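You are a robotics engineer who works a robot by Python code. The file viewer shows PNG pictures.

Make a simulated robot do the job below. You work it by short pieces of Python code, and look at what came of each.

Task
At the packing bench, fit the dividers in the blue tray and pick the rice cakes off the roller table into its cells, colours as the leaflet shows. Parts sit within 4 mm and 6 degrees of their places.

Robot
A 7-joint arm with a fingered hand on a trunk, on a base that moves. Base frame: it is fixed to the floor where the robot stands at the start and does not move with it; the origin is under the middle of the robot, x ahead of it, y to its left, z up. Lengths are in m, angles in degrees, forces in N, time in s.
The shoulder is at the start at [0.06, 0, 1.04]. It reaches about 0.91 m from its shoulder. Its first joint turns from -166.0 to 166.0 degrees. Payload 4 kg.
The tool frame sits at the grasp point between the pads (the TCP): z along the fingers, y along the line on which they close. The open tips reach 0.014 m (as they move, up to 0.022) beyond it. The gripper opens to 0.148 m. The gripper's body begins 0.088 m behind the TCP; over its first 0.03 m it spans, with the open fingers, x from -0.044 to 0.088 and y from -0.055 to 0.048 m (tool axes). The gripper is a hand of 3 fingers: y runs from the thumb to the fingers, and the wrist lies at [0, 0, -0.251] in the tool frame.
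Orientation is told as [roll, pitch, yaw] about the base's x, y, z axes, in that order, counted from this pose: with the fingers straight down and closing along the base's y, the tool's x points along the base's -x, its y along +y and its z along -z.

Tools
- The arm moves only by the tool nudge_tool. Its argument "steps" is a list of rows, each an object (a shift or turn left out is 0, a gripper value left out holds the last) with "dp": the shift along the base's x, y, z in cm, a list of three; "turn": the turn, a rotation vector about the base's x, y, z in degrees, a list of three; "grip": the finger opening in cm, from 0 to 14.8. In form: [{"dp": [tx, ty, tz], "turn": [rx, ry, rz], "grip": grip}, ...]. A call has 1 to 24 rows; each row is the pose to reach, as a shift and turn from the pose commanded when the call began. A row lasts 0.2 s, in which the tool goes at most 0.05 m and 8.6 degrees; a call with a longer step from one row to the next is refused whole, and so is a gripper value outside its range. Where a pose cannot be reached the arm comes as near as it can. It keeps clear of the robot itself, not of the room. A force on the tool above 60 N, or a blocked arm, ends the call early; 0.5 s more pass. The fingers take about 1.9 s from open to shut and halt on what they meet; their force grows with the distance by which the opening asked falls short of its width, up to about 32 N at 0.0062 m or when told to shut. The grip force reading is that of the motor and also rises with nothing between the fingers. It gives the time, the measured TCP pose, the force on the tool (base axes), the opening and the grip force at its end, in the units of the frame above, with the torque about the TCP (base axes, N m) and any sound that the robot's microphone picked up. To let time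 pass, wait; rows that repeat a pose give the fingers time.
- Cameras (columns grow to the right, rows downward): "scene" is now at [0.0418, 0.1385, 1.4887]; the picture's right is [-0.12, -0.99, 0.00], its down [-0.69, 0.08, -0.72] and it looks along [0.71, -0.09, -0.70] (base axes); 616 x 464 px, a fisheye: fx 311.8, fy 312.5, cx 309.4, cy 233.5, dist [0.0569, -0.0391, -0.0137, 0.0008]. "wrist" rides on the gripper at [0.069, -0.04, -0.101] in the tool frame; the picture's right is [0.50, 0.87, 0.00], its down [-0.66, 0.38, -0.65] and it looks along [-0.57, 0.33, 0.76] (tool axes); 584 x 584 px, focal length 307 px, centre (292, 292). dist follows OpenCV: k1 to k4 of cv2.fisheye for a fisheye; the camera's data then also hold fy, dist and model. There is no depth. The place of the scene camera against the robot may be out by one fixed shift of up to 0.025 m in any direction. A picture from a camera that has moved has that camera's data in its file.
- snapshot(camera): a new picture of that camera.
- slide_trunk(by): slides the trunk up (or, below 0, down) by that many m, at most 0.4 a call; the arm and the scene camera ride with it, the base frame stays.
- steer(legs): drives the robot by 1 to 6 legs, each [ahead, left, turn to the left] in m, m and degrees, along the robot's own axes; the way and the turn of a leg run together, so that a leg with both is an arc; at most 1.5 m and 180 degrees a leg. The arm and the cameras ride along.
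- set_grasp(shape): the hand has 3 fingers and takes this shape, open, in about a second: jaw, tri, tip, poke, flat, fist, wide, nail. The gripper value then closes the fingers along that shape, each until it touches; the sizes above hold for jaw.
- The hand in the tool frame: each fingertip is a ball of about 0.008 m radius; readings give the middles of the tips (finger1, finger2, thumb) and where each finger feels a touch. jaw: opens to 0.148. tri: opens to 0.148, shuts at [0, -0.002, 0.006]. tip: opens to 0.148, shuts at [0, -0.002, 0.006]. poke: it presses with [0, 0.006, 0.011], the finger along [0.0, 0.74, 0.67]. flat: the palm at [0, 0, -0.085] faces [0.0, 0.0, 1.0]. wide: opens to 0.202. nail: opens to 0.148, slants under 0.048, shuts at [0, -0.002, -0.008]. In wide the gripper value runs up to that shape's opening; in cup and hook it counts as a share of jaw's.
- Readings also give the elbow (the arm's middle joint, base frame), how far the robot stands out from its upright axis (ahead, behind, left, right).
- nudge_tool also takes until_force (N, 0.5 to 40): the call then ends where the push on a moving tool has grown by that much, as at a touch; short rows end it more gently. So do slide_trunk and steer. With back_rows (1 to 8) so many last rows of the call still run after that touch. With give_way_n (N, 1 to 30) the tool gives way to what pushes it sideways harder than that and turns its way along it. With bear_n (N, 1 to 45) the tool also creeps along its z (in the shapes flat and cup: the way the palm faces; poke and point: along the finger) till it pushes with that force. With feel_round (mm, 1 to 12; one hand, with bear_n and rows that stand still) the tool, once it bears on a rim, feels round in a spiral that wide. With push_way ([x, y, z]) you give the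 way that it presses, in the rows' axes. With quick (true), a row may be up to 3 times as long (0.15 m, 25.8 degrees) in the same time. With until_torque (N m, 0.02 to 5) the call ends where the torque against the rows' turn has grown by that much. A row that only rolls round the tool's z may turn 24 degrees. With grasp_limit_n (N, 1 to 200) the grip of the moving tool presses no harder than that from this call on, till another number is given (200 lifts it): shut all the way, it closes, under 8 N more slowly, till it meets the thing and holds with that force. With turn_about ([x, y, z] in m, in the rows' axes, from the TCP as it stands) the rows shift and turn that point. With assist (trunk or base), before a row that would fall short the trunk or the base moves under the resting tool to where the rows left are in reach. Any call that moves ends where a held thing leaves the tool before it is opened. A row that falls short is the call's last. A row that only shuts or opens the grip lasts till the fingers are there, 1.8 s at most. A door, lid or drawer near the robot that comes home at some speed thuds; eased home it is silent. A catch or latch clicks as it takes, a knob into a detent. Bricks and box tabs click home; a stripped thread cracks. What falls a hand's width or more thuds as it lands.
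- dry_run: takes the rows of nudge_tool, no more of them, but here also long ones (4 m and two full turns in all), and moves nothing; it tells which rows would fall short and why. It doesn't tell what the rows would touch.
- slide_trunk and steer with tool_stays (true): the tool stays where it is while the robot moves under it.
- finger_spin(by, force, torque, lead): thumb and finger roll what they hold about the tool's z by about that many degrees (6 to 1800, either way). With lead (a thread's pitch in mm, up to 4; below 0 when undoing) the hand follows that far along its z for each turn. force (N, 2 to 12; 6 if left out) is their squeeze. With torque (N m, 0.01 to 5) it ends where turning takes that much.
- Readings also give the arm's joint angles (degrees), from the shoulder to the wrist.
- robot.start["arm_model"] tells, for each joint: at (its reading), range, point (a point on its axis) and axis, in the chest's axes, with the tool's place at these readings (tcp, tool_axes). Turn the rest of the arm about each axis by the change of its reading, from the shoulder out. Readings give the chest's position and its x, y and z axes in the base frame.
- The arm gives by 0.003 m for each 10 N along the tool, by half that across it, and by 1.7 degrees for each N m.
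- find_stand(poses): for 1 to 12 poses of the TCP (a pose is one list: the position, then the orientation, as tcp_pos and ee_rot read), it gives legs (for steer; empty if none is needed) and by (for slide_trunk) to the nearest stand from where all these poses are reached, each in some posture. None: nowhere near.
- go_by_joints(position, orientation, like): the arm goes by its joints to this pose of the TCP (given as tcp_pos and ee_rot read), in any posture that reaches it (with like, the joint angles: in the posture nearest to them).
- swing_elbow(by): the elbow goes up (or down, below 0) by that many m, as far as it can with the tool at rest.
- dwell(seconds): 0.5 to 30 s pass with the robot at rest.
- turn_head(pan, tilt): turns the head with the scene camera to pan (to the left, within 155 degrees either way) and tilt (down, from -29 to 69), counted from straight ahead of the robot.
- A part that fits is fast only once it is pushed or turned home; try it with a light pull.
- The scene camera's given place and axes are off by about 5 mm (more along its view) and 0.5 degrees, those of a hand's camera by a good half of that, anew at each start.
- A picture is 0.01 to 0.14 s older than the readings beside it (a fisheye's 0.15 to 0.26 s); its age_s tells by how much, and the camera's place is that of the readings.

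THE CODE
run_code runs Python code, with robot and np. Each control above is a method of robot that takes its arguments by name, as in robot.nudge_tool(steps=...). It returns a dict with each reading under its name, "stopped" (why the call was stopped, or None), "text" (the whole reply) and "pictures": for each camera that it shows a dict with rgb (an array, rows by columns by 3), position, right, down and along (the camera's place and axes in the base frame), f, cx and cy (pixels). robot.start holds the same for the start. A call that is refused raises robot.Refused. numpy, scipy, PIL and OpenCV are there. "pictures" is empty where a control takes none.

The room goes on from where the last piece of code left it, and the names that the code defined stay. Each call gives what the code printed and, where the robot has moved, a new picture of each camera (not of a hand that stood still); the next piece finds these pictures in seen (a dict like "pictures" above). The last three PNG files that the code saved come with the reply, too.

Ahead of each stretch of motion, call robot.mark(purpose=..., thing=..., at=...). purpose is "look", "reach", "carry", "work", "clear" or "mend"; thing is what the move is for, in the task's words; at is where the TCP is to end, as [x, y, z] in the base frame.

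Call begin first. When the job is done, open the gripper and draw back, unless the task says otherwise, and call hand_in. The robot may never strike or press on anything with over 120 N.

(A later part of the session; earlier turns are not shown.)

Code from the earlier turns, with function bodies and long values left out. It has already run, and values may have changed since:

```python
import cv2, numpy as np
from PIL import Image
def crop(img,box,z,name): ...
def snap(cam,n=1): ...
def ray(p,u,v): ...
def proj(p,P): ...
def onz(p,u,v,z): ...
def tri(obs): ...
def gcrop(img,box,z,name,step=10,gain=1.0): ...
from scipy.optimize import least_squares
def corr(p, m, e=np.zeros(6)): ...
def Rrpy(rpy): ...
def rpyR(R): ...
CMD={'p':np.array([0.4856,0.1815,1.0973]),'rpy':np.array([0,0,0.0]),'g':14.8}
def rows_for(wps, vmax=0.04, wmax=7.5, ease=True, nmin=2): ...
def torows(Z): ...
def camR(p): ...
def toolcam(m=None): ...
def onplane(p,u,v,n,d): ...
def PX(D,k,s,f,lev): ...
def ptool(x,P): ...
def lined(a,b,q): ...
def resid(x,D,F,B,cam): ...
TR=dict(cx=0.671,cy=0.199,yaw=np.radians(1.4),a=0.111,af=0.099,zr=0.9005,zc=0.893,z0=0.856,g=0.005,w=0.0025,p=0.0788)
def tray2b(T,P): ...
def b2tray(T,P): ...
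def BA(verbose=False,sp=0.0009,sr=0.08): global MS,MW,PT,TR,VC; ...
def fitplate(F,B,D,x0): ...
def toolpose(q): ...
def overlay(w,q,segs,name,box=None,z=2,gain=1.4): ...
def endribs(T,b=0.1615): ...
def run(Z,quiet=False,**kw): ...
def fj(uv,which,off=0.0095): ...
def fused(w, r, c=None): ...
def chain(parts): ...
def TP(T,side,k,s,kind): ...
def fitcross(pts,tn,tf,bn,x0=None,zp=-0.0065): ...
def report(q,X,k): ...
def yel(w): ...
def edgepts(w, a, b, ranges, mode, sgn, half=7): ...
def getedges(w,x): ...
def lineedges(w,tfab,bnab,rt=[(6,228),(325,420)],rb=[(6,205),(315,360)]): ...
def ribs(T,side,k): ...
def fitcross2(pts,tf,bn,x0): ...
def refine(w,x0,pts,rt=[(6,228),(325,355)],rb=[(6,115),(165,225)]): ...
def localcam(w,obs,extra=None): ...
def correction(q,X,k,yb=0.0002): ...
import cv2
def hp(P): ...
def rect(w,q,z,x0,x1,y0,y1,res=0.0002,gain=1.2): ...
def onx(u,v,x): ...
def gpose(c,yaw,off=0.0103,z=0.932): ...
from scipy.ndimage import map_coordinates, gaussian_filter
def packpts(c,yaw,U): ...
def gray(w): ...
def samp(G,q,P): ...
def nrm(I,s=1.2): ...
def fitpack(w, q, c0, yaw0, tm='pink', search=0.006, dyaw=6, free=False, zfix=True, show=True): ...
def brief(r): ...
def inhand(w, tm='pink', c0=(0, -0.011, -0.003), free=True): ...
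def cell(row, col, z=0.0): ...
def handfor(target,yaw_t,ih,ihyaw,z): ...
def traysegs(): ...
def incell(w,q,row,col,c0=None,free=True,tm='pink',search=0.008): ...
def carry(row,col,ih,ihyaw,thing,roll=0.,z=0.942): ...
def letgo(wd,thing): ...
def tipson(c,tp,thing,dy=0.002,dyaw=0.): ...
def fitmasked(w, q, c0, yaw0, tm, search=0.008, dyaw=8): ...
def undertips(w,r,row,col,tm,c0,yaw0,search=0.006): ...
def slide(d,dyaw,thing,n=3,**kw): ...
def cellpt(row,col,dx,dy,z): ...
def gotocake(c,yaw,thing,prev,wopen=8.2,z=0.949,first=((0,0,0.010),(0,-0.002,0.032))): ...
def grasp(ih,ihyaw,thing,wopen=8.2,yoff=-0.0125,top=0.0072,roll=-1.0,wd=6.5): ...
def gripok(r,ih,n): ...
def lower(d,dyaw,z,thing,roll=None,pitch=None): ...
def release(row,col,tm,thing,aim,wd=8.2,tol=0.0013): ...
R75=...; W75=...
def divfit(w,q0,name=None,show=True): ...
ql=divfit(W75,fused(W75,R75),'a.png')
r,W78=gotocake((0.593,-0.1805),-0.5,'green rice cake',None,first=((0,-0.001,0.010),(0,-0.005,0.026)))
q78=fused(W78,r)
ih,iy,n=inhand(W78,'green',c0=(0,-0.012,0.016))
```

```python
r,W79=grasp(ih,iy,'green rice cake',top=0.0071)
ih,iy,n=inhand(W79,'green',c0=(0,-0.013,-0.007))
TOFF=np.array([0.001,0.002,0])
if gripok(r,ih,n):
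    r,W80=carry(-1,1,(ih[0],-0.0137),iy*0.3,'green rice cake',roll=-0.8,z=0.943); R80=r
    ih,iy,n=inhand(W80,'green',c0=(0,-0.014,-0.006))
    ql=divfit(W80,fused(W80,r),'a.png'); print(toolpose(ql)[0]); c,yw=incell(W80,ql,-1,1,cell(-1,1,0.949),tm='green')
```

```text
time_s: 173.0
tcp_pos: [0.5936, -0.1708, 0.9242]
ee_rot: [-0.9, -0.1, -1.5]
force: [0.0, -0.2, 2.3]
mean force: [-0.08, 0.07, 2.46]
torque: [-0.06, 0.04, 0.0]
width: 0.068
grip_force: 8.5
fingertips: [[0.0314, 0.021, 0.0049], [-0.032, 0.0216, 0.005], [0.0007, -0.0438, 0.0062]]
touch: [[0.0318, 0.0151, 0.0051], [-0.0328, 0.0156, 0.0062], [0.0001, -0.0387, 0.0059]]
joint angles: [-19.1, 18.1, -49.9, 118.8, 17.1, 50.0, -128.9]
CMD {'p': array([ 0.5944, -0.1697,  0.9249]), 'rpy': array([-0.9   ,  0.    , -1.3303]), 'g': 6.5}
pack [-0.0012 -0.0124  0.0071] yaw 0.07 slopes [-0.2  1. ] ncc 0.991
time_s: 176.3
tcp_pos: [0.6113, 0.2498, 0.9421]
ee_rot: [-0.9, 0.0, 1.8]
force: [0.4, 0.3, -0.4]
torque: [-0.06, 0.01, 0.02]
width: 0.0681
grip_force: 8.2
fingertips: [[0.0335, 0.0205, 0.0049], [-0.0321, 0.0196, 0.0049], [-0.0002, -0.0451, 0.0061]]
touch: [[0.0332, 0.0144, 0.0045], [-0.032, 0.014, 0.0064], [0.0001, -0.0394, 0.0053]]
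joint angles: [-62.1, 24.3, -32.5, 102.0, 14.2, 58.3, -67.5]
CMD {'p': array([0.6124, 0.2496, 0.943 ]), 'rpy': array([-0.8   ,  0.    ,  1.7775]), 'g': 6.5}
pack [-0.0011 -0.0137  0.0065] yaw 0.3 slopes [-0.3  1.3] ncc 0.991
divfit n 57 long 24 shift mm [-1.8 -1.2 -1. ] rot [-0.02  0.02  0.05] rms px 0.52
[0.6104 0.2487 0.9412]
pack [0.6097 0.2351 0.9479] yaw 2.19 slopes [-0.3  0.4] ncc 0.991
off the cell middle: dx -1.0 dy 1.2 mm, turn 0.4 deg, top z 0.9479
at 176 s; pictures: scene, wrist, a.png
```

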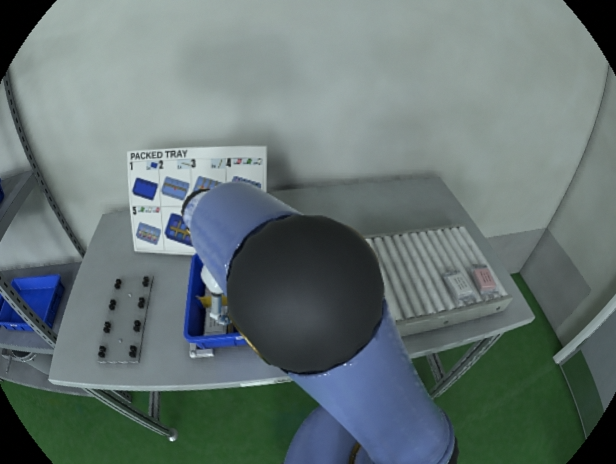

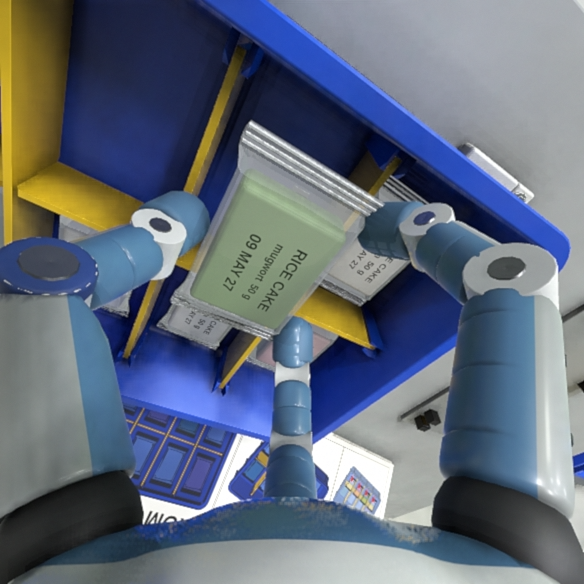

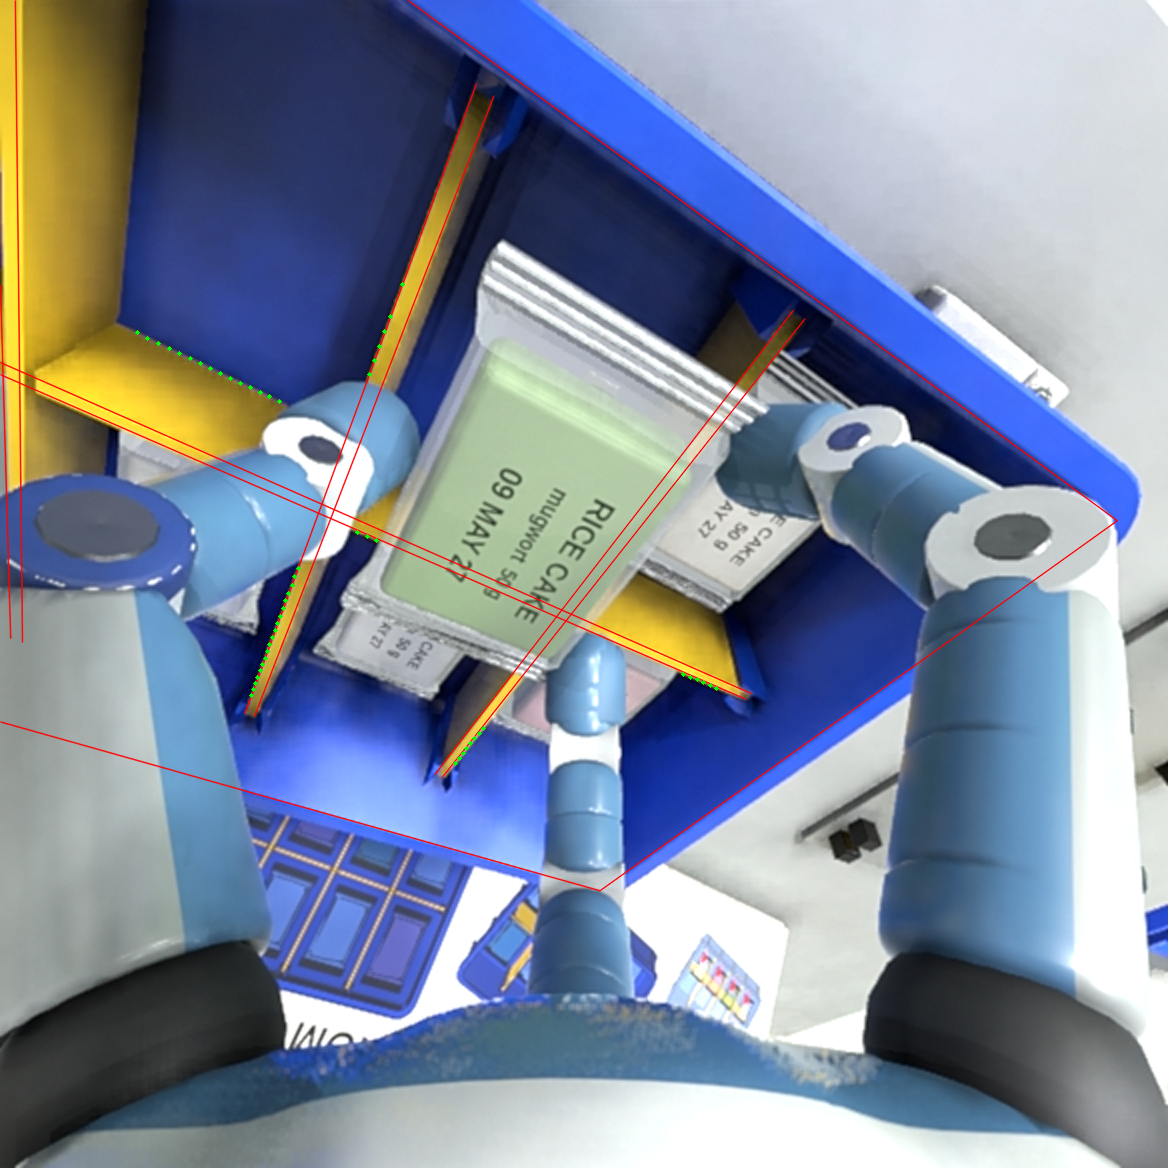

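```python
r,W81=lower((0.0,0.0001),0.0,0.911,'green rice cake',roll=-1.0,pitch=-0.2)
r,W82=release(-1,1,'green','green rice cake',(-0.0007,0.0006),wd=8.2); R82=r
```

```text
time_s: 177.5
tcp_pos: [0.6117, 0.2489, 0.9099]
ee_rot: [-0.8, -0.1, 1.8]
force: [-0.2, -0.6, -1.1]
torque: [0.0, -0.03, 0.01]
width: 0.0681
grip_force: 8.1
fingertips: [[0.0335, 0.0205, 0.0049], [-0.0321, 0.0196, 0.0049], [-0.0002, -0.0451, 0.0061]]
touch: [[0.0337, 0.014, 0.0054], [-0.032, 0.0142, 0.0063], [-0.0007, -0.0391, 0.0061]]
joint angles: [-60.6, 27.0, -30.8, 104.4, 15.9, 53.4, -68.9]
CMD {'p': array([0.6124, 0.2497, 0.911 ]), 'rpy': array([-1.    , -0.2   ,  1.7775]), 'g': 6.5}
time_s: 178.2
tcp_pos: [0.6117, 0.2489, 0.9101]
ee_rot: [-0.8, -0.1, 1.8]
force: [0.0, -0.8, -0.2]
mean force: [0.16, 0.06, -0.38]
torque: [-0.02, 0.02, 0.0]
width: 0.0708
grip_force: 0.0
fingertips: [[0.033, 0.0208, 0.0043], [-0.033, 0.0211, 0.0058], [0.0001, -0.0474, 0.0063]]
touch: [[0.0327, 0.0139, 0.0053], [-0.0337, 0.014, 0.006], [0.0001, -0.0397, 0.0064]]
joint angles: [-60.6, 27.0, -30.8, 104.4, 15.9, 53.4, -68.9]
CMD {'p': array([0.6124, 0.2497, 0.911 ]), 'rpy': array([-1.    , -0.2   ,  1.7775]), 'g': 6.9}
pack [-0.0011 -0.0141  0.0061] yaw 0.33 slopes [-0.3  1.5] ncc 0.992
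divfit n 61 long 25 shift mm [-0.5 -0.5 -1.8] rot [-0.03  0.02  0.08] rms px 0.56
pack [0.6112 0.2345 0.915 ] yaw 2.2 slopes [-0.3  0.5] ncc 0.992
off the cell middle: dx 0.5 dy 0.6 mm, turn 0.4 deg, top z 0.9150
time_s: 179.1
tcp_pos: [0.6126, 0.2495, 0.9103]
ee_rot: [-0.9, 0.0, 1.7]
force: [1.2, 0.5, 0.5]
mean force: [0.88, 0.16, -0.06]
torque: [-0.02, 0.02, -0.04]
width: 0.0827
grip_force: 0.0
fingertips: [[0.0419, 0.025, 0.0061], [-0.0431, 0.025, 0.0069], [0.0001, -0.0489, 0.0061]]
touch: [[0.0608, 0.0315, -0.0103], -, -]
joint angles: [-60.6, 27.0, -30.8, 104.3, 15.9, 53.5, -68.9]
CMD {'p': array([0.6124, 0.2497, 0.911 ]), 'rpy': array([-1.    , -0.2   ,  1.7775]), 'g': 8.2}
divfit n 63 long 25 shift mm [-0.2 -1.  -1.3] rot [-0.03  0.02  0.15] rms px 0.71
LANDED
pack [0.6113 0.2327 0.8749] yaw 2.15 slopes [-0.2  0. ] ncc 0.985
off the cell middle: dx 0.6 dy -1.3 mm, turn 0.4 deg, top z 0.8749
at 179 s; pictures: scene, wrist
```

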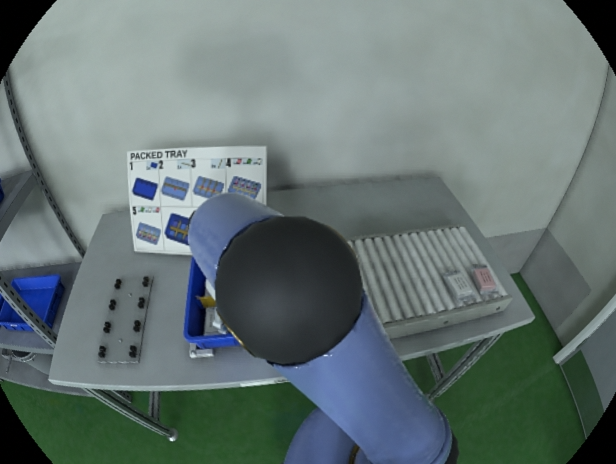

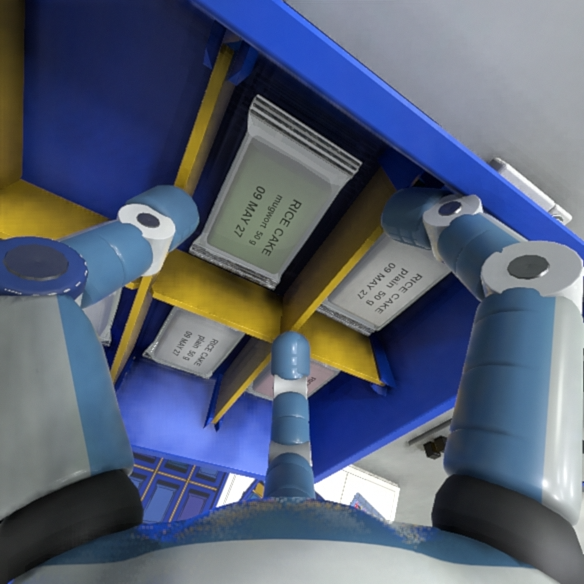

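```python
r,W83=gotocake((0.5955,-0.2668),5.5,'white rice cake',None,first=((0.001,0,0.010),(0.002,-0.003,0.032))); R83=r; q83=fused(W83,r)
ih,iy,n=inhand(W83,'white',c0=(0,-0.012,0.016))
fitpack(W83,q83,[0.595,-0.267,0.9323],5.3,'white',free=True)
fitpack(W83,q83,[0.599,-0.343,0.9323],-7,'pink',zfix=False)
Image.fromarray(rect(W83,q83,0.922,0.52,0.68,-0.39,-0.2,0.0002)).save('a.png')
```

```text
time_s: 182.7
tcp_pos: [0.5918, -0.2557, 0.947]
ee_rot: [-0.1, -0.1, 5.2]
force: [0.0, -0.3, -0.2]
torque: [-0.04, 0.02, 0.0]
width: 0.0823
grip_force: 0.0
fingertips: [[0.043, 0.0251, 0.0056], [-0.0431, 0.025, 0.0069], [0.0001, -0.0489, 0.0061]]
joint angles: [-4.8, 23.7, -49.8, 107.8, 21.2, 58.2, -149.4]
CMD {'p': array([ 0.5943, -0.2549,  0.949 ]), 'rpy': array([0.1, 0. , 5.5]), 'g': 8.2}
pack [ 0.0006 -0.013  -0.0156] yaw 0.09 slopes [-0.1 -0.1] ncc 0.996
pack [ 0.5954 -0.268   0.9321] yaw 5.37 slopes [-0.1 -0. ] ncc 0.996
pack [ 0.5996 -0.3452  0.9319] yaw -6.67 slopes [] ncc 0.989
at 183 s; pictures: scene, wrist, a.png
```

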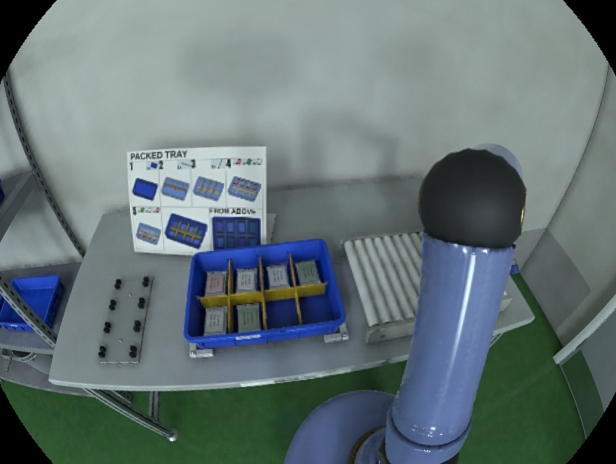

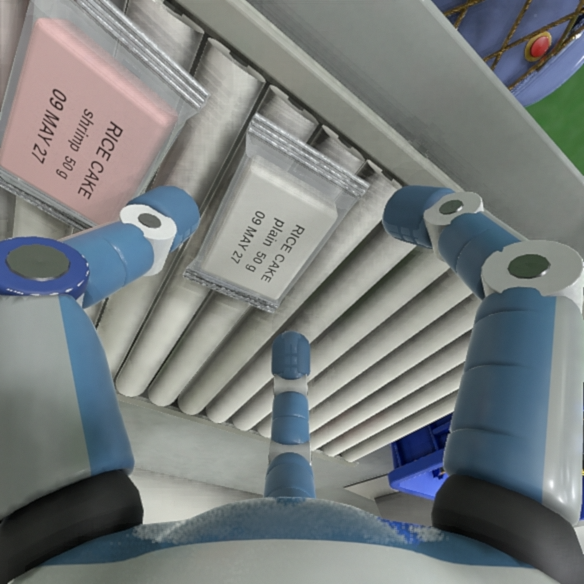

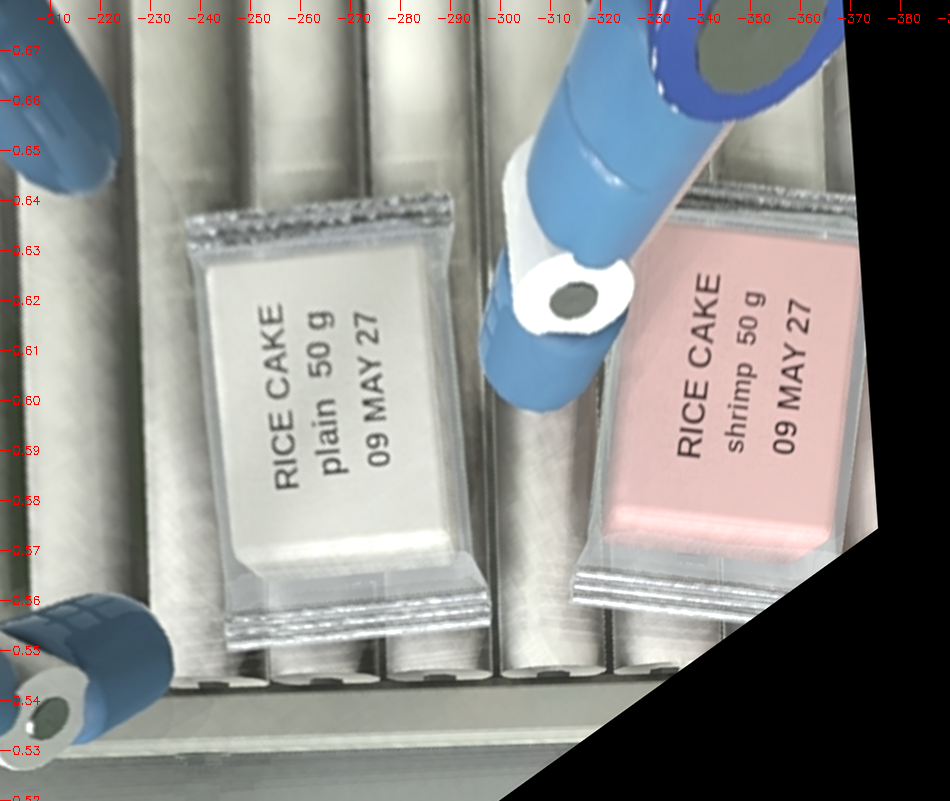

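```python
r,W84=grasp(ih,iy,'white rice cake',top=0.0068)
ih,iy,n=inhand(W84,'white',c0=(0,-0.013,-0.007))
TOFF=np.array([0.0005,0.002,0])
if gripok(r,ih,n):
    r,W85=carry(-1,3,(ih[0],-0.0137),iy*0.3,'white rice cake',roll=-1.0,z=0.946); R85=r
    ih,iy,n=inhand(W85,'white',c0=(0,-0.014,-0.006))
    ql=divfit(W85,fused(W85,r),'a.png'); print(toolpose(ql)[0]); c,yw=incell(W85,ql,-1,3,cell(-1,3,0.951),tm='white')
```

```text
time_s: 184.9
tcp_pos: [0.5956, -0.2572, 0.9256]
ee_rot: [-1.0, 0.2, 5.3]
force: [-0.1, 0.0, 0.0]
mean force: [-0.19, -0.42, 0.35]
torque: [0.01, -0.01, 0.01]
width: 0.0681
grip_force: 8.0
fingertips: [[0.0319, 0.021, 0.0049], [-0.0314, 0.0218, 0.005], [0.0003, -0.0447, 0.0059]]
touch: [[0.0326, 0.0154, 0.0049], [-0.0321, 0.0156, 0.0053], [0.0, -0.038, 0.0054]]
joint angles: [-5.1, 26.1, -49.5, 109.5, 23.2, 54.5, -150.5]
CMD {'p': array([ 0.5959, -0.2553,  0.9264]), 'rpy': array([-0.9   ,  0.    ,  5.5911]), 'g': 6.5}
pack [-0.0019 -0.0123  0.0063] yaw 0.8 slopes [0.1 0.9] ncc 0.995
time_s: 187.7
tcp_pos: [0.6176, 0.0897, 0.9445]
ee_rot: [-1.0, -0.1, 1.7]
force: [0.3, -0.4, -0.3]
torque: [0.02, -0.02, -0.02]
width: 0.0689
grip_force: 7.7
fingertips: [[0.0329, 0.019, 0.0042], [-0.0324, 0.0192, 0.0051], [0.0002, -0.045, 0.006]]
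touch: [[0.0313, 0.0137, 0.0052], [-0.0324, 0.0138, 0.0052], [-0.0009, -0.0404, 0.0059]]
joint angles: [-53.8, 14.6, -42.4, 116.1, 10.8, 53.6, -85.9]
CMD {'p': array([0.6177, 0.0911, 0.946 ]), 'rpy': array([-1.   ,  0.   ,  1.559]), 'g': 6.5}
pack [-0.002  -0.0139  0.0063] yaw 0.73 slopes [0.5 1.3] ncc 0.995
divfit n 35 long 12 shift mm [-0.9 -1.2 -0.5] rot [-0.02  0.01 -0.02] rms px 0.37
[0.6171 0.0889 0.9448]
pack [0.6155 0.0751 0.9514] yaw 2.4 slopes [0.5 0.2] ncc 0.995
off the cell middle: dx -0.2 dy -0.3 mm, turn 0.6 deg, top z 0.9514
at 188 s; pictures: scene, wrist, a.png
```

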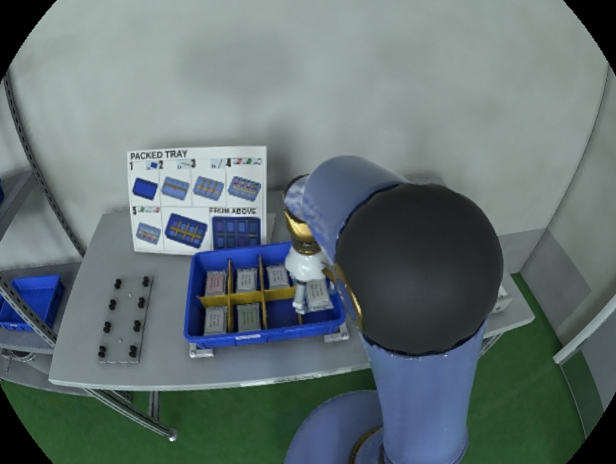

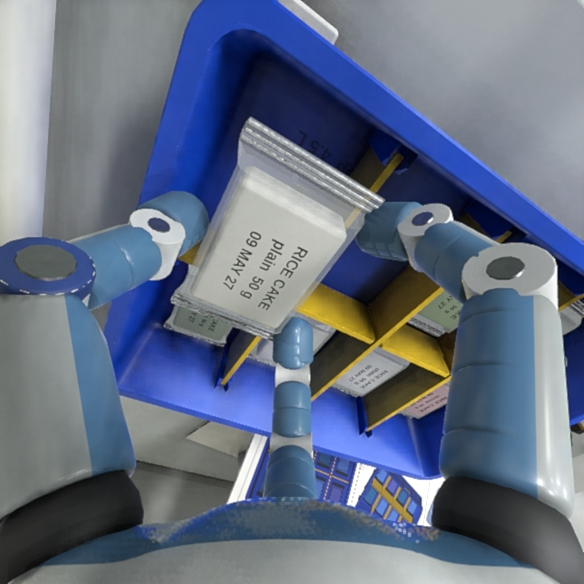

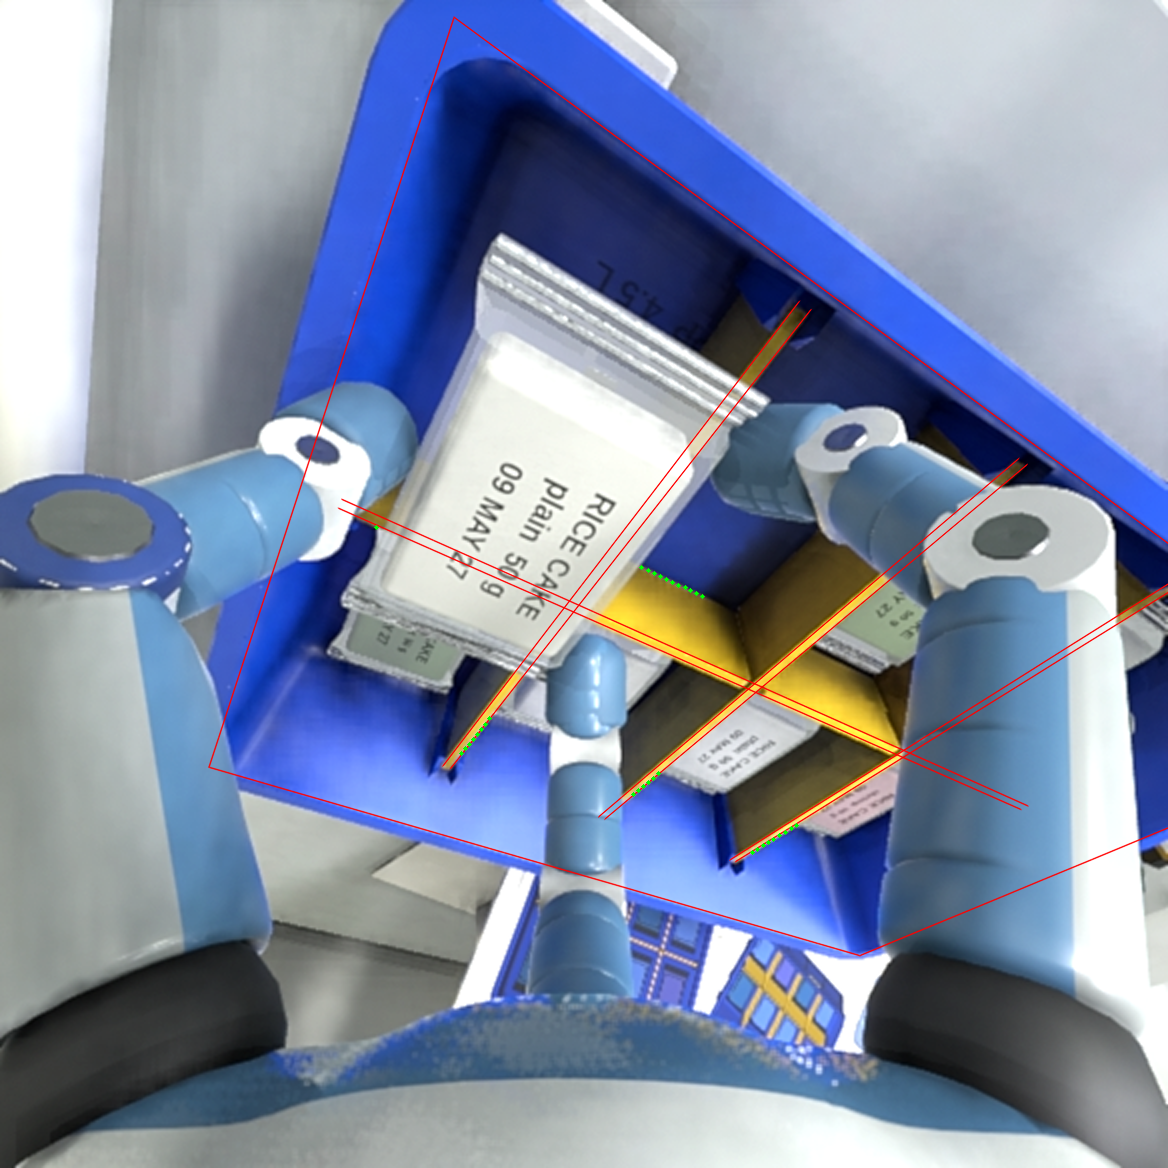

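```python
r,W86=lower((-0.0007,0.0018),0.6,0.9183,'white rice cake',roll=-1.3,pitch=0.3)
r,W87=release(-1,3,'white','white rice cake',(-0.0005,0.001),wd=8.0); R87=r
```

```text
time_s: 189.0
tcp_pos: [0.6172, 0.0915, 0.9183]
ee_rot: [-1.5, 0.1, 2.2]
force: [0.0, 0.3, -1.4]
torque: [-0.02, 0.02, -0.01]
width: 0.0689
grip_force: 8.0
fingertips: [[0.0329, 0.019, 0.0042], [-0.0324, 0.0192, 0.0051], [0.0002, -0.045, 0.006]]
touch: [[0.0324, 0.0142, 0.0047], [-0.0323, 0.0144, 0.0043], [-0.0001, -0.0397, 0.0067]]
joint angles: [-54.0, 18.4, -42.9, 118.1, 14.4, 49.5, -89.1]
CMD {'p': array([0.617 , 0.0929, 0.9183]), 'rpy': array([-1.3  ,  0.3  ,  2.159]), 'g': 6.5}
time_s: 189.5
tcp_pos: [0.6172, 0.0916, 0.918]
ee_rot: [-1.4, 0.2, 2.0]
force: [-0.2, -0.5, -0.3]
mean force: [0.4, 0.26, -0.84]
torque: [0.02, 0.0, 0.02]
width: 0.0705
grip_force: 0.0
fingertips: [[0.0321, 0.0197, 0.0049], [-0.0321, 0.0209, 0.0054], [-0.0001, -0.0465, 0.0056]]
touch: [[0.0321, 0.0133, 0.0045], [-0.0319, 0.0132, 0.0048], [-0.0001, -0.0401, 0.006]]
joint angles: [-54.0, 18.4, -42.8, 118.0, 14.5, 49.5, -89.0]
CMD {'p': array([0.617 , 0.0929, 0.9183]), 'rpy': array([-1.3  ,  0.3  ,  2.159]), 'g': 6.9}
pack [-0.0019 -0.0144  0.0057] yaw 0.79 slopes [0.4 1.4] ncc 0.995
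divfit n 50 long 15 shift mm [-0.7 -1.9 -0.7] rot [-0.02  0.01  0.  ] rms px 0.38
pack [0.6151 0.0763 0.9231] yaw 2.74 slopes [ 0.3 -0.1] ncc 0.995
off the cell middle: dx -0.5 dy 0.9 mm, turn 0.9 deg, top z 0.9231
time_s: 190.5
tcp_pos: [0.6172, 0.0916, 0.9182]
ee_rot: [-1.4, 0.2, 2.0]
force: [0.1, -0.2, -0.2]
mean force: [-0.1, -0.15, -0.18]
torque: [0.01, 0.02, 0.0]
width: 0.0803
grip_force: 0.1
fingertips: [[0.0408, 0.0236, 0.0057], [-0.0418, 0.0242, 0.006], [-0.0008, -0.0478, 0.0059]]
joint angles: [-54.0, 18.4, -42.8, 118.0, 14.4, 49.6, -89.0]
CMD {'p': array([0.617 , 0.0929, 0.9183]), 'rpy': array([-1.3  ,  0.3  ,  2.159]), 'g': 8.0}
divfit n 55 long 16 shift mm [-0.8 -1.9 -0.7] rot [-0.02  0.01  0.01] rms px 0.43
LANDED
pack [0.6165 0.0757 0.8757] yaw -0.42 slopes [-0.2  0.1] ncc 0.992
off the cell middle: dx 0.9 dy 0.3 mm, turn -2.2 deg, top z 0.8757
at 191 s; pictures: scene, wrist
```

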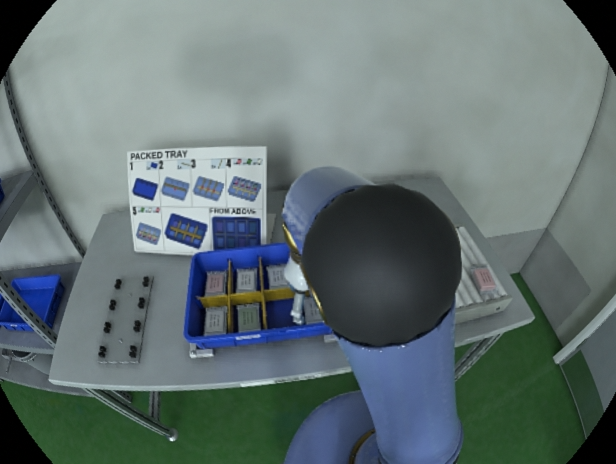

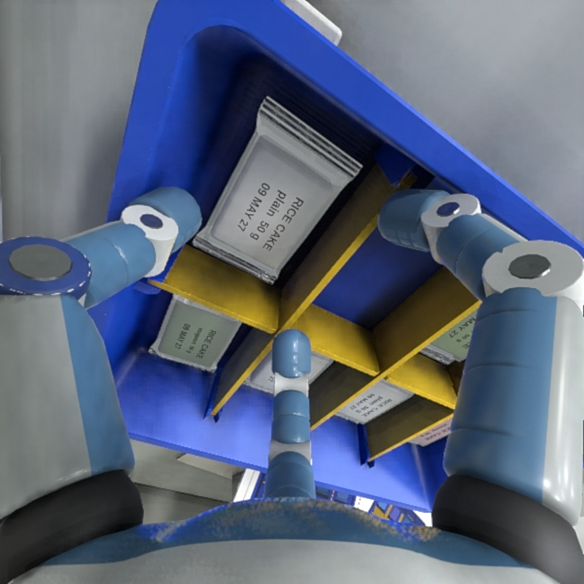

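```python
r,W88=gotocake((0.6002,-0.3440),-6.6,'pink rice cake',None,first=((0,0.001,0.010),(0,0,0.030))); R88=r; q88=fused(W88,r)
ih,iy,n=inhand(W88,'pink',c0=(0,-0.012,0.016))
fitpack(W88,q88,[0.5996,-0.3452,0.9323],-6.7,'pink',free=True)
```

```text
time_s: 193.8
tcp_pos: [0.6006, -0.3339, 0.9484]
ee_rot: [0.1, -0.1, -6.6]
force: [0.1, 0.5, 0.1]
torque: [0.01, 0.02, -0.01]
width: 0.0815
grip_force: 0.1
fingertips: [[0.0415, 0.0242, 0.0062], [-0.0422, 0.0243, 0.0069], [-0.0007, -0.0492, 0.0059]]
joint angles: [7.2, 33.6, -49.7, 95.0, 28.1, 64.6, -147.9]
CMD {'p': array([ 0.6016, -0.3321,  0.949 ]), 'rpy': array([ 0.1,  0. , -6.6]), 'g': 8.2}
pack [-0.0004 -0.0127 -0.0168] yaw 0.11 slopes [-0.3 -0.1] ncc 0.996
pack [ 0.5995 -0.346   0.9316] yaw -6.51 slopes [0.  0.1] ncc 0.996
at 194 s; pictures: scene, wrist
```

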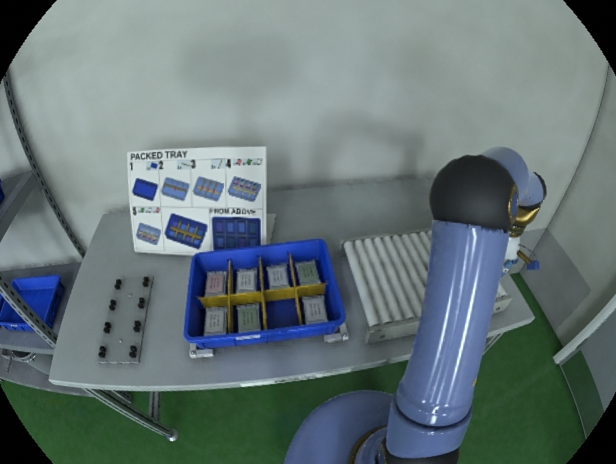

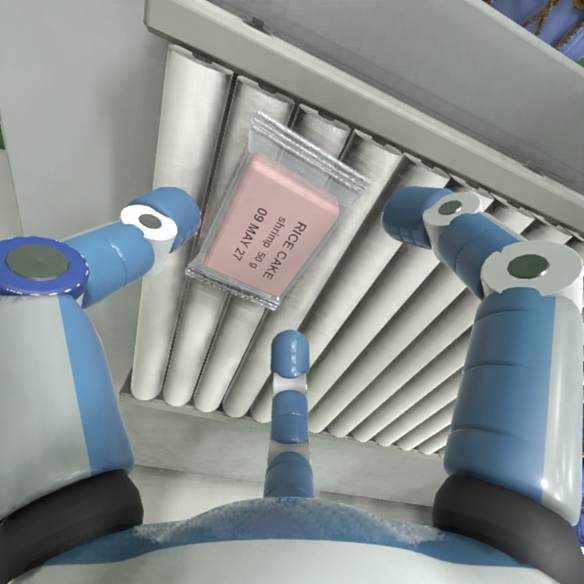

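```python
r,W89=grasp(ih,iy,'pink rice cake',top=0.0069)
ih,iy,n=inhand(W89,'pink',c0=(0,-0.013,-0.007))
TOFF=np.array([0.001,0.003,0])
if gripok(r,ih,n):
    r,W90=carry(-1,2,(ih[0],-0.0137),iy*0.3,'pink rice cake',roll=-1.0,z=0.943); R90=r
    ih,iy,n=inhand(W90,'pink',c0=(0,-0.014,-0.006))
    ql=divfit(W90,fused(W90,r),'a.png'); print(toolpose(ql)[0]); c,yw=incell(W90,ql,-1,2,cell(-1,2,0.949),tm='pink')
```

```text
time_s: 195.9
tcp_pos: [0.6005, -0.333, 0.9251]
ee_rot: [-0.9, -0.3, -6.6]
force: [-0.2, -0.3, 2.2]
mean force: [-0.26, 0.39, 2.73]
torque: [-0.05, 0.04, 0.0]
width: 0.0683
grip_force: 8.2
fingertips: [[0.0317, 0.0213, 0.0048], [-0.0314, 0.021, 0.005], [-0.0002, -0.0439, 0.006]]
touch: [[0.0313, 0.0149, 0.0058], [-0.0307, 0.0144, 0.0049], [0.0006, -0.0386, 0.0058]]
joint angles: [7.2, 34.9, -48.3, 97.4, 28.8, 60.2, -148.3]
CMD {'p': array([ 0.602 , -0.3323,  0.925 ]), 'rpy': array([-0.9   ,  0.    , -6.4889]), 'g': 6.5}
pack [-0.0009 -0.0127  0.0069] yaw 0.05 slopes [-0.2  1. ] ncc 0.996
time_s: 200.3
tcp_pos: [0.6136, 0.1703, 0.9433]
ee_rot: [-1.1, -0.2, 1.5]
force: [0.2, -0.1, 0.4]
torque: [0.02, 0.01, -0.01]
width: 0.0673
grip_force: 7.5
fingertips: [[0.0308, 0.0203, 0.0053], [-0.0296, 0.0195, 0.0048], [-0.0007, -0.0453, 0.0065]]
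touch: [[0.0312, 0.0141, 0.0054], [-0.0302, 0.0141, 0.0045], [0.0001, -0.0393, 0.0066]]
joint angles: [-62.2, 19.4, -41.1, 110.7, 13.9, 55.5, -76.9]
CMD {'p': array([0.6146, 0.1713, 0.943 ]), 'rpy': array([-1.    ,  0.    ,  1.7846]), 'g': 6.5}
pack [-0.0006 -0.0136  0.0066] yaw 0.08 slopes [-0.1  1.5] ncc 0.996
divfit n 53 long 16 shift mm [-1.7 -0.6 -0.3] rot [-0.01  0.01  0.06] rms px 0.22
[0.6122 0.1705 0.9428]
pack [0.612  0.157  0.9497] yaw 1.64 slopes [0.1 0.3] ncc 0.996
off the cell middle: dx -1.1 dy 2.4 mm, turn -0.2 deg, top z 0.9497
at 200 s; pictures: scene, wrist, a.png
```

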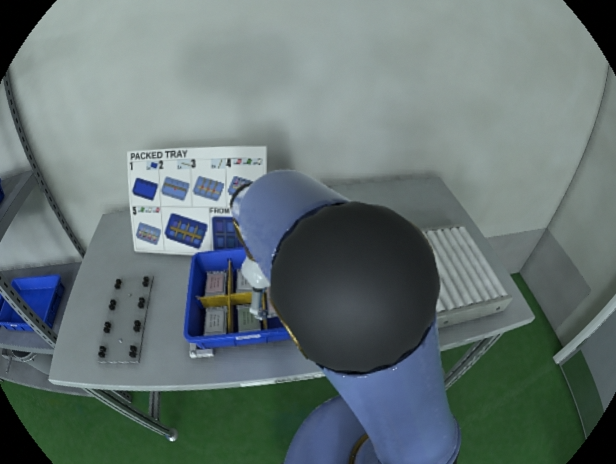

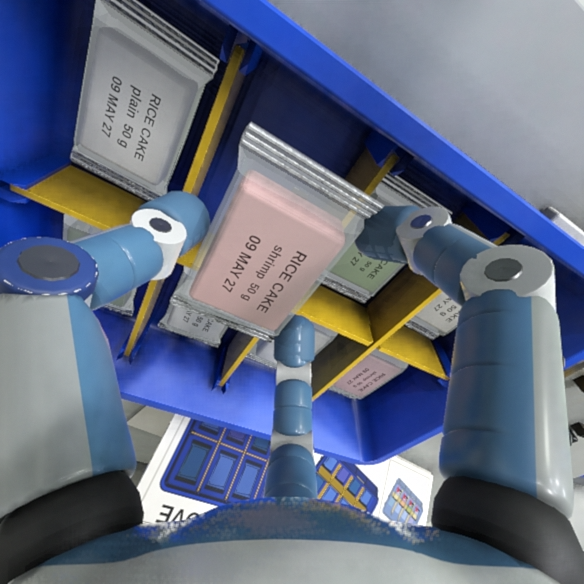

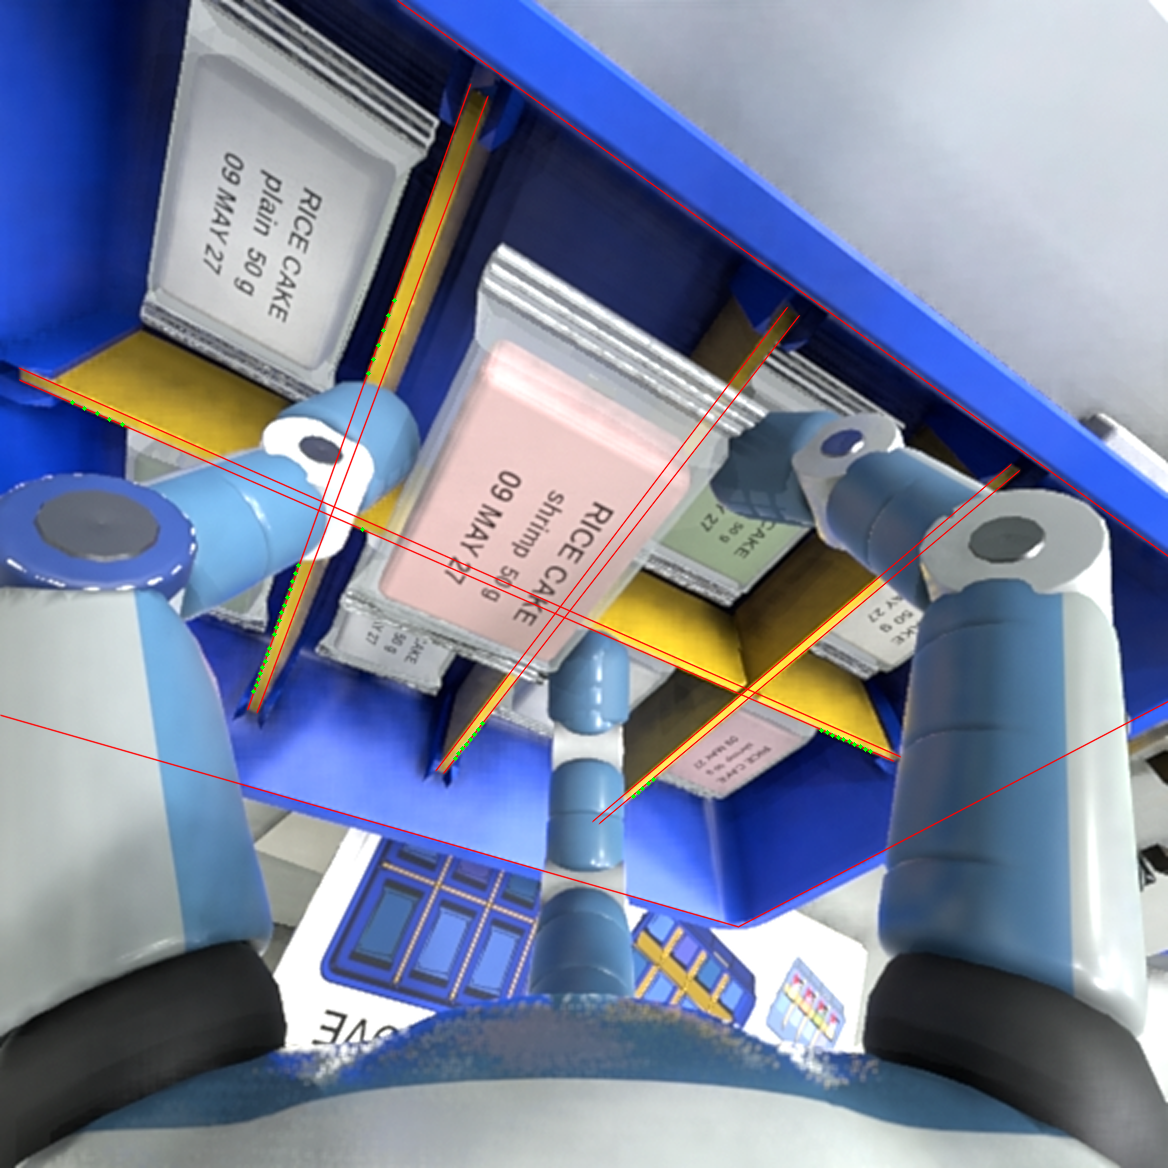

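```python
r,W91=lower((0.0002,-0.0007),0.2,0.9118,'pink rice cake',roll=-1.0,pitch=0.0)
r,W92=release(-1,2,'pink','pink rice cake',(-0.0004,0.001),wd=8.1); R92=r
```

```text
time_s: 201.5
tcp_pos: [0.6139, 0.1707, 0.9123]
ee_rot: [-1.3, 0.0, 1.5]
force: [0.5, -0.5, -0.2]
torque: [0.0, 0.0, 0.0]
width: 0.0666
grip_force: 7.9
fingertips: [[0.03, 0.0211, 0.0049], [-0.0296, 0.0195, 0.0048], [0.0001, -0.0443, 0.007]]
touch: [[0.0299, 0.0154, 0.0052], [-0.0301, 0.015, 0.0055], [-0.0008, -0.0387, 0.0057]]
joint angles: [-60.0, 22.5, -38.9, 112.9, 16.5, 50.8, -79.0]
CMD {'p': array([0.6148, 0.1706, 0.9118]), 'rpy': array([-1.    ,  0.    ,  1.9846]), 'g': 6.5}
time_s: 202.1
tcp_pos: [0.6139, 0.1706, 0.9125]
ee_rot: [-1.2, -0.1, 1.4]
force: [-0.3, 0.3, -0.6]
mean force: [-0.02, 0.26, -0.82]
torque: [-0.01, -0.01, -0.01]
width: 0.0695
grip_force: 0.1
fingertips: [[0.0306, 0.022, 0.0048], [-0.031, 0.0211, 0.0047], [0.0002, -0.0464, 0.0056]]
touch: [[0.031, 0.0137, 0.006], [-0.0305, 0.0146, 0.0052], [-0.0003, -0.0402, 0.0064]]
joint angles: [-60.0, 22.5, -39.0, 112.9, 16.5, 50.8, -79.0]
CMD {'p': array([0.6148, 0.1706, 0.9118]), 'rpy': array([-1.    ,  0.    ,  1.9846]), 'g': 6.9}
pack [-0.0004 -0.0137  0.006 ] yaw -0.42 slopes [0.1 1.4] ncc 0.997
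divfit n 49 long 13 shift mm [-1.5 -0.7 -0.7] rot [-0.03  0.02  0.14] rms px 0.68
pack [0.6129 0.1565 0.9177] yaw 1.13 slopes [0.3 0.1] ncc 0.997
off the cell middle: dx -0.2 dy 1.9 mm, turn -0.7 deg, top z 0.9177
time_s: 203.0
tcp_pos: [0.6139, 0.1706, 0.9127]
ee_rot: [-1.3, -0.2, 1.5]
force: [0.1, 0.4, 0.0]
mean force: [0.15, -0.33, 0.0]
torque: [-0.02, 0.0, 0.0]
width: 0.0811
grip_force: 0.1
fingertips: [[0.0406, 0.0241, 0.0057], [-0.0424, 0.0254, 0.0063], [0.0004, -0.0488, 0.0057]]
joint angles: [-60.1, 22.5, -39.0, 112.9, 16.5, 50.8, -79.0]
CMD {'p': array([0.6148, 0.1706, 0.9118]), 'rpy': array([-1.    ,  0.    ,  1.9846]), 'g': 8.1}
divfit n 54 long 16 shift mm [-1.2 -0.7 -0.7] rot [-0.04  0.02  0.16] rms px 0.74
LANDED
pack [0.6161 0.1552 0.8752] yaw -2.55 slopes [0.1 0. ] ncc 0.991
off the cell middle: dx 3.0 dy 0.4 mm, turn -4.3 deg, top z 0.8752
at 203 s; pictures: scene, wrist
```

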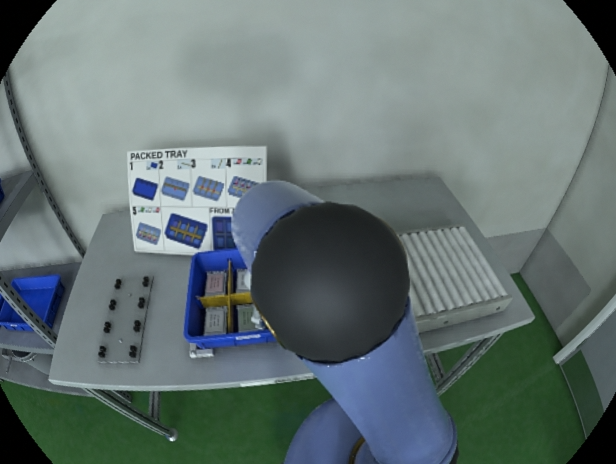

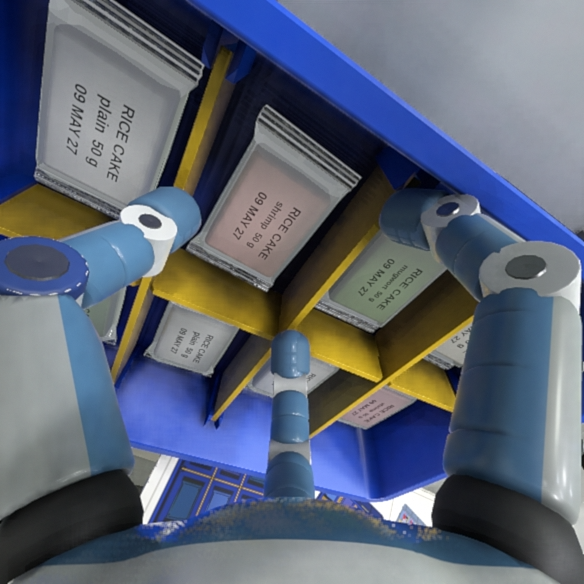

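```python
cp=c.copy()
q=divfit(W92,fused(W92,R92),show=False); OFF=CMD['p']-toolpose(q)[0]; print(OFF)
o=np.array([6.0,-2.5,1.8]); R_=Rrpy(o); tips=np.array([[0.0294,0.017,0.006],[-0.0294,0.017,0.006],[0,-0.034,0.006]])
th=cellpt(-1,2,0.0436,0.012,0.8802); h=th-R_@tips[2]
print(((b2tray(TR,h+tips@R_.T)-b2tray(TR,cell(-1,2)))*1e3).round(1))
h=h+OFF; p0=CMD['p'].copy(); o0=CMD['rpy'].copy()
robot.mark(purpose='mend',thing='pink rice cake',at=h.tolist())
Z=[np.r_[p0[:2]+(h-p0)[:2]*k,z,o0+(o-o0)*k,5.2] for k,z in ((0.2,0.915),(0.6,0.917),(0.93,0.917),(1,0.913),(1,0.904),(1,h[2]+0.006))]
r=run(Z); R93=r
W93=snap('wrist',4); q=divfit(W93,fused(W93,r),'a.png'); pt,Rt=toolpose(q)
ft=pt+np.array(r['fingertips'])@Rt.T; print(pt,((b2tray(TR,ft)-b2tray(TR,cell(-1,2)))*1e3).round(1))
c2,yw2=undertips(W93,r,-1,2,'pink',cp,-2.5,0.003)
```

```text
[0.0016 0.0006 0.0004]
[[ 14.   62.7 884.2]
 [ 72.7  62.7 886.8]
 [ 43.6  12.  880.2]]
time_s: 204.6
tcp_pos: [0.656, 0.2016, 0.8974]
ee_rot: [5.9, -2.4, 1.6]
force: [0.0, -0.5, -0.1]
torque: [0.02, -0.01, 0.0]
width: 0.0519
grip_force: 0.0
fingertips: [[0.0284, 0.0174, 0.0061], [-0.0285, 0.0158, 0.007], [0.0001, -0.0339, 0.0066]]
joint angles: [-53.2, 28.0, -34.8, 107.5, 27.8, 47.9, -88.3]
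CMD {'p': array([0.6565, 0.2017, 0.8961]), 'rpy': array([ 6. , -2.5,  1.8]), 'g': 5.2}
divfit n 24 long 6 shift mm [-1.6 -0.3 -0.5] rot [-0.01  0.01  0.02] rms px 0.38
[0.6545 0.2009 0.896 ] [[ 14.7  63.  890.5]
 [ 71.6  61.3 891.9]
 [ 43.1  11.9 885.9]]
divfit n 24 long 6 shift mm [-1.6 -0.3 -0.5] rot [-0.01  0.01  0.02] rms px 0.38
tool [0.6545 0.2009 0.896 ] off: dx 0.2 dy 1.2 turn -1.3 ncc 0.17
at 205 s; pictures: scene, wrist, a.png
```

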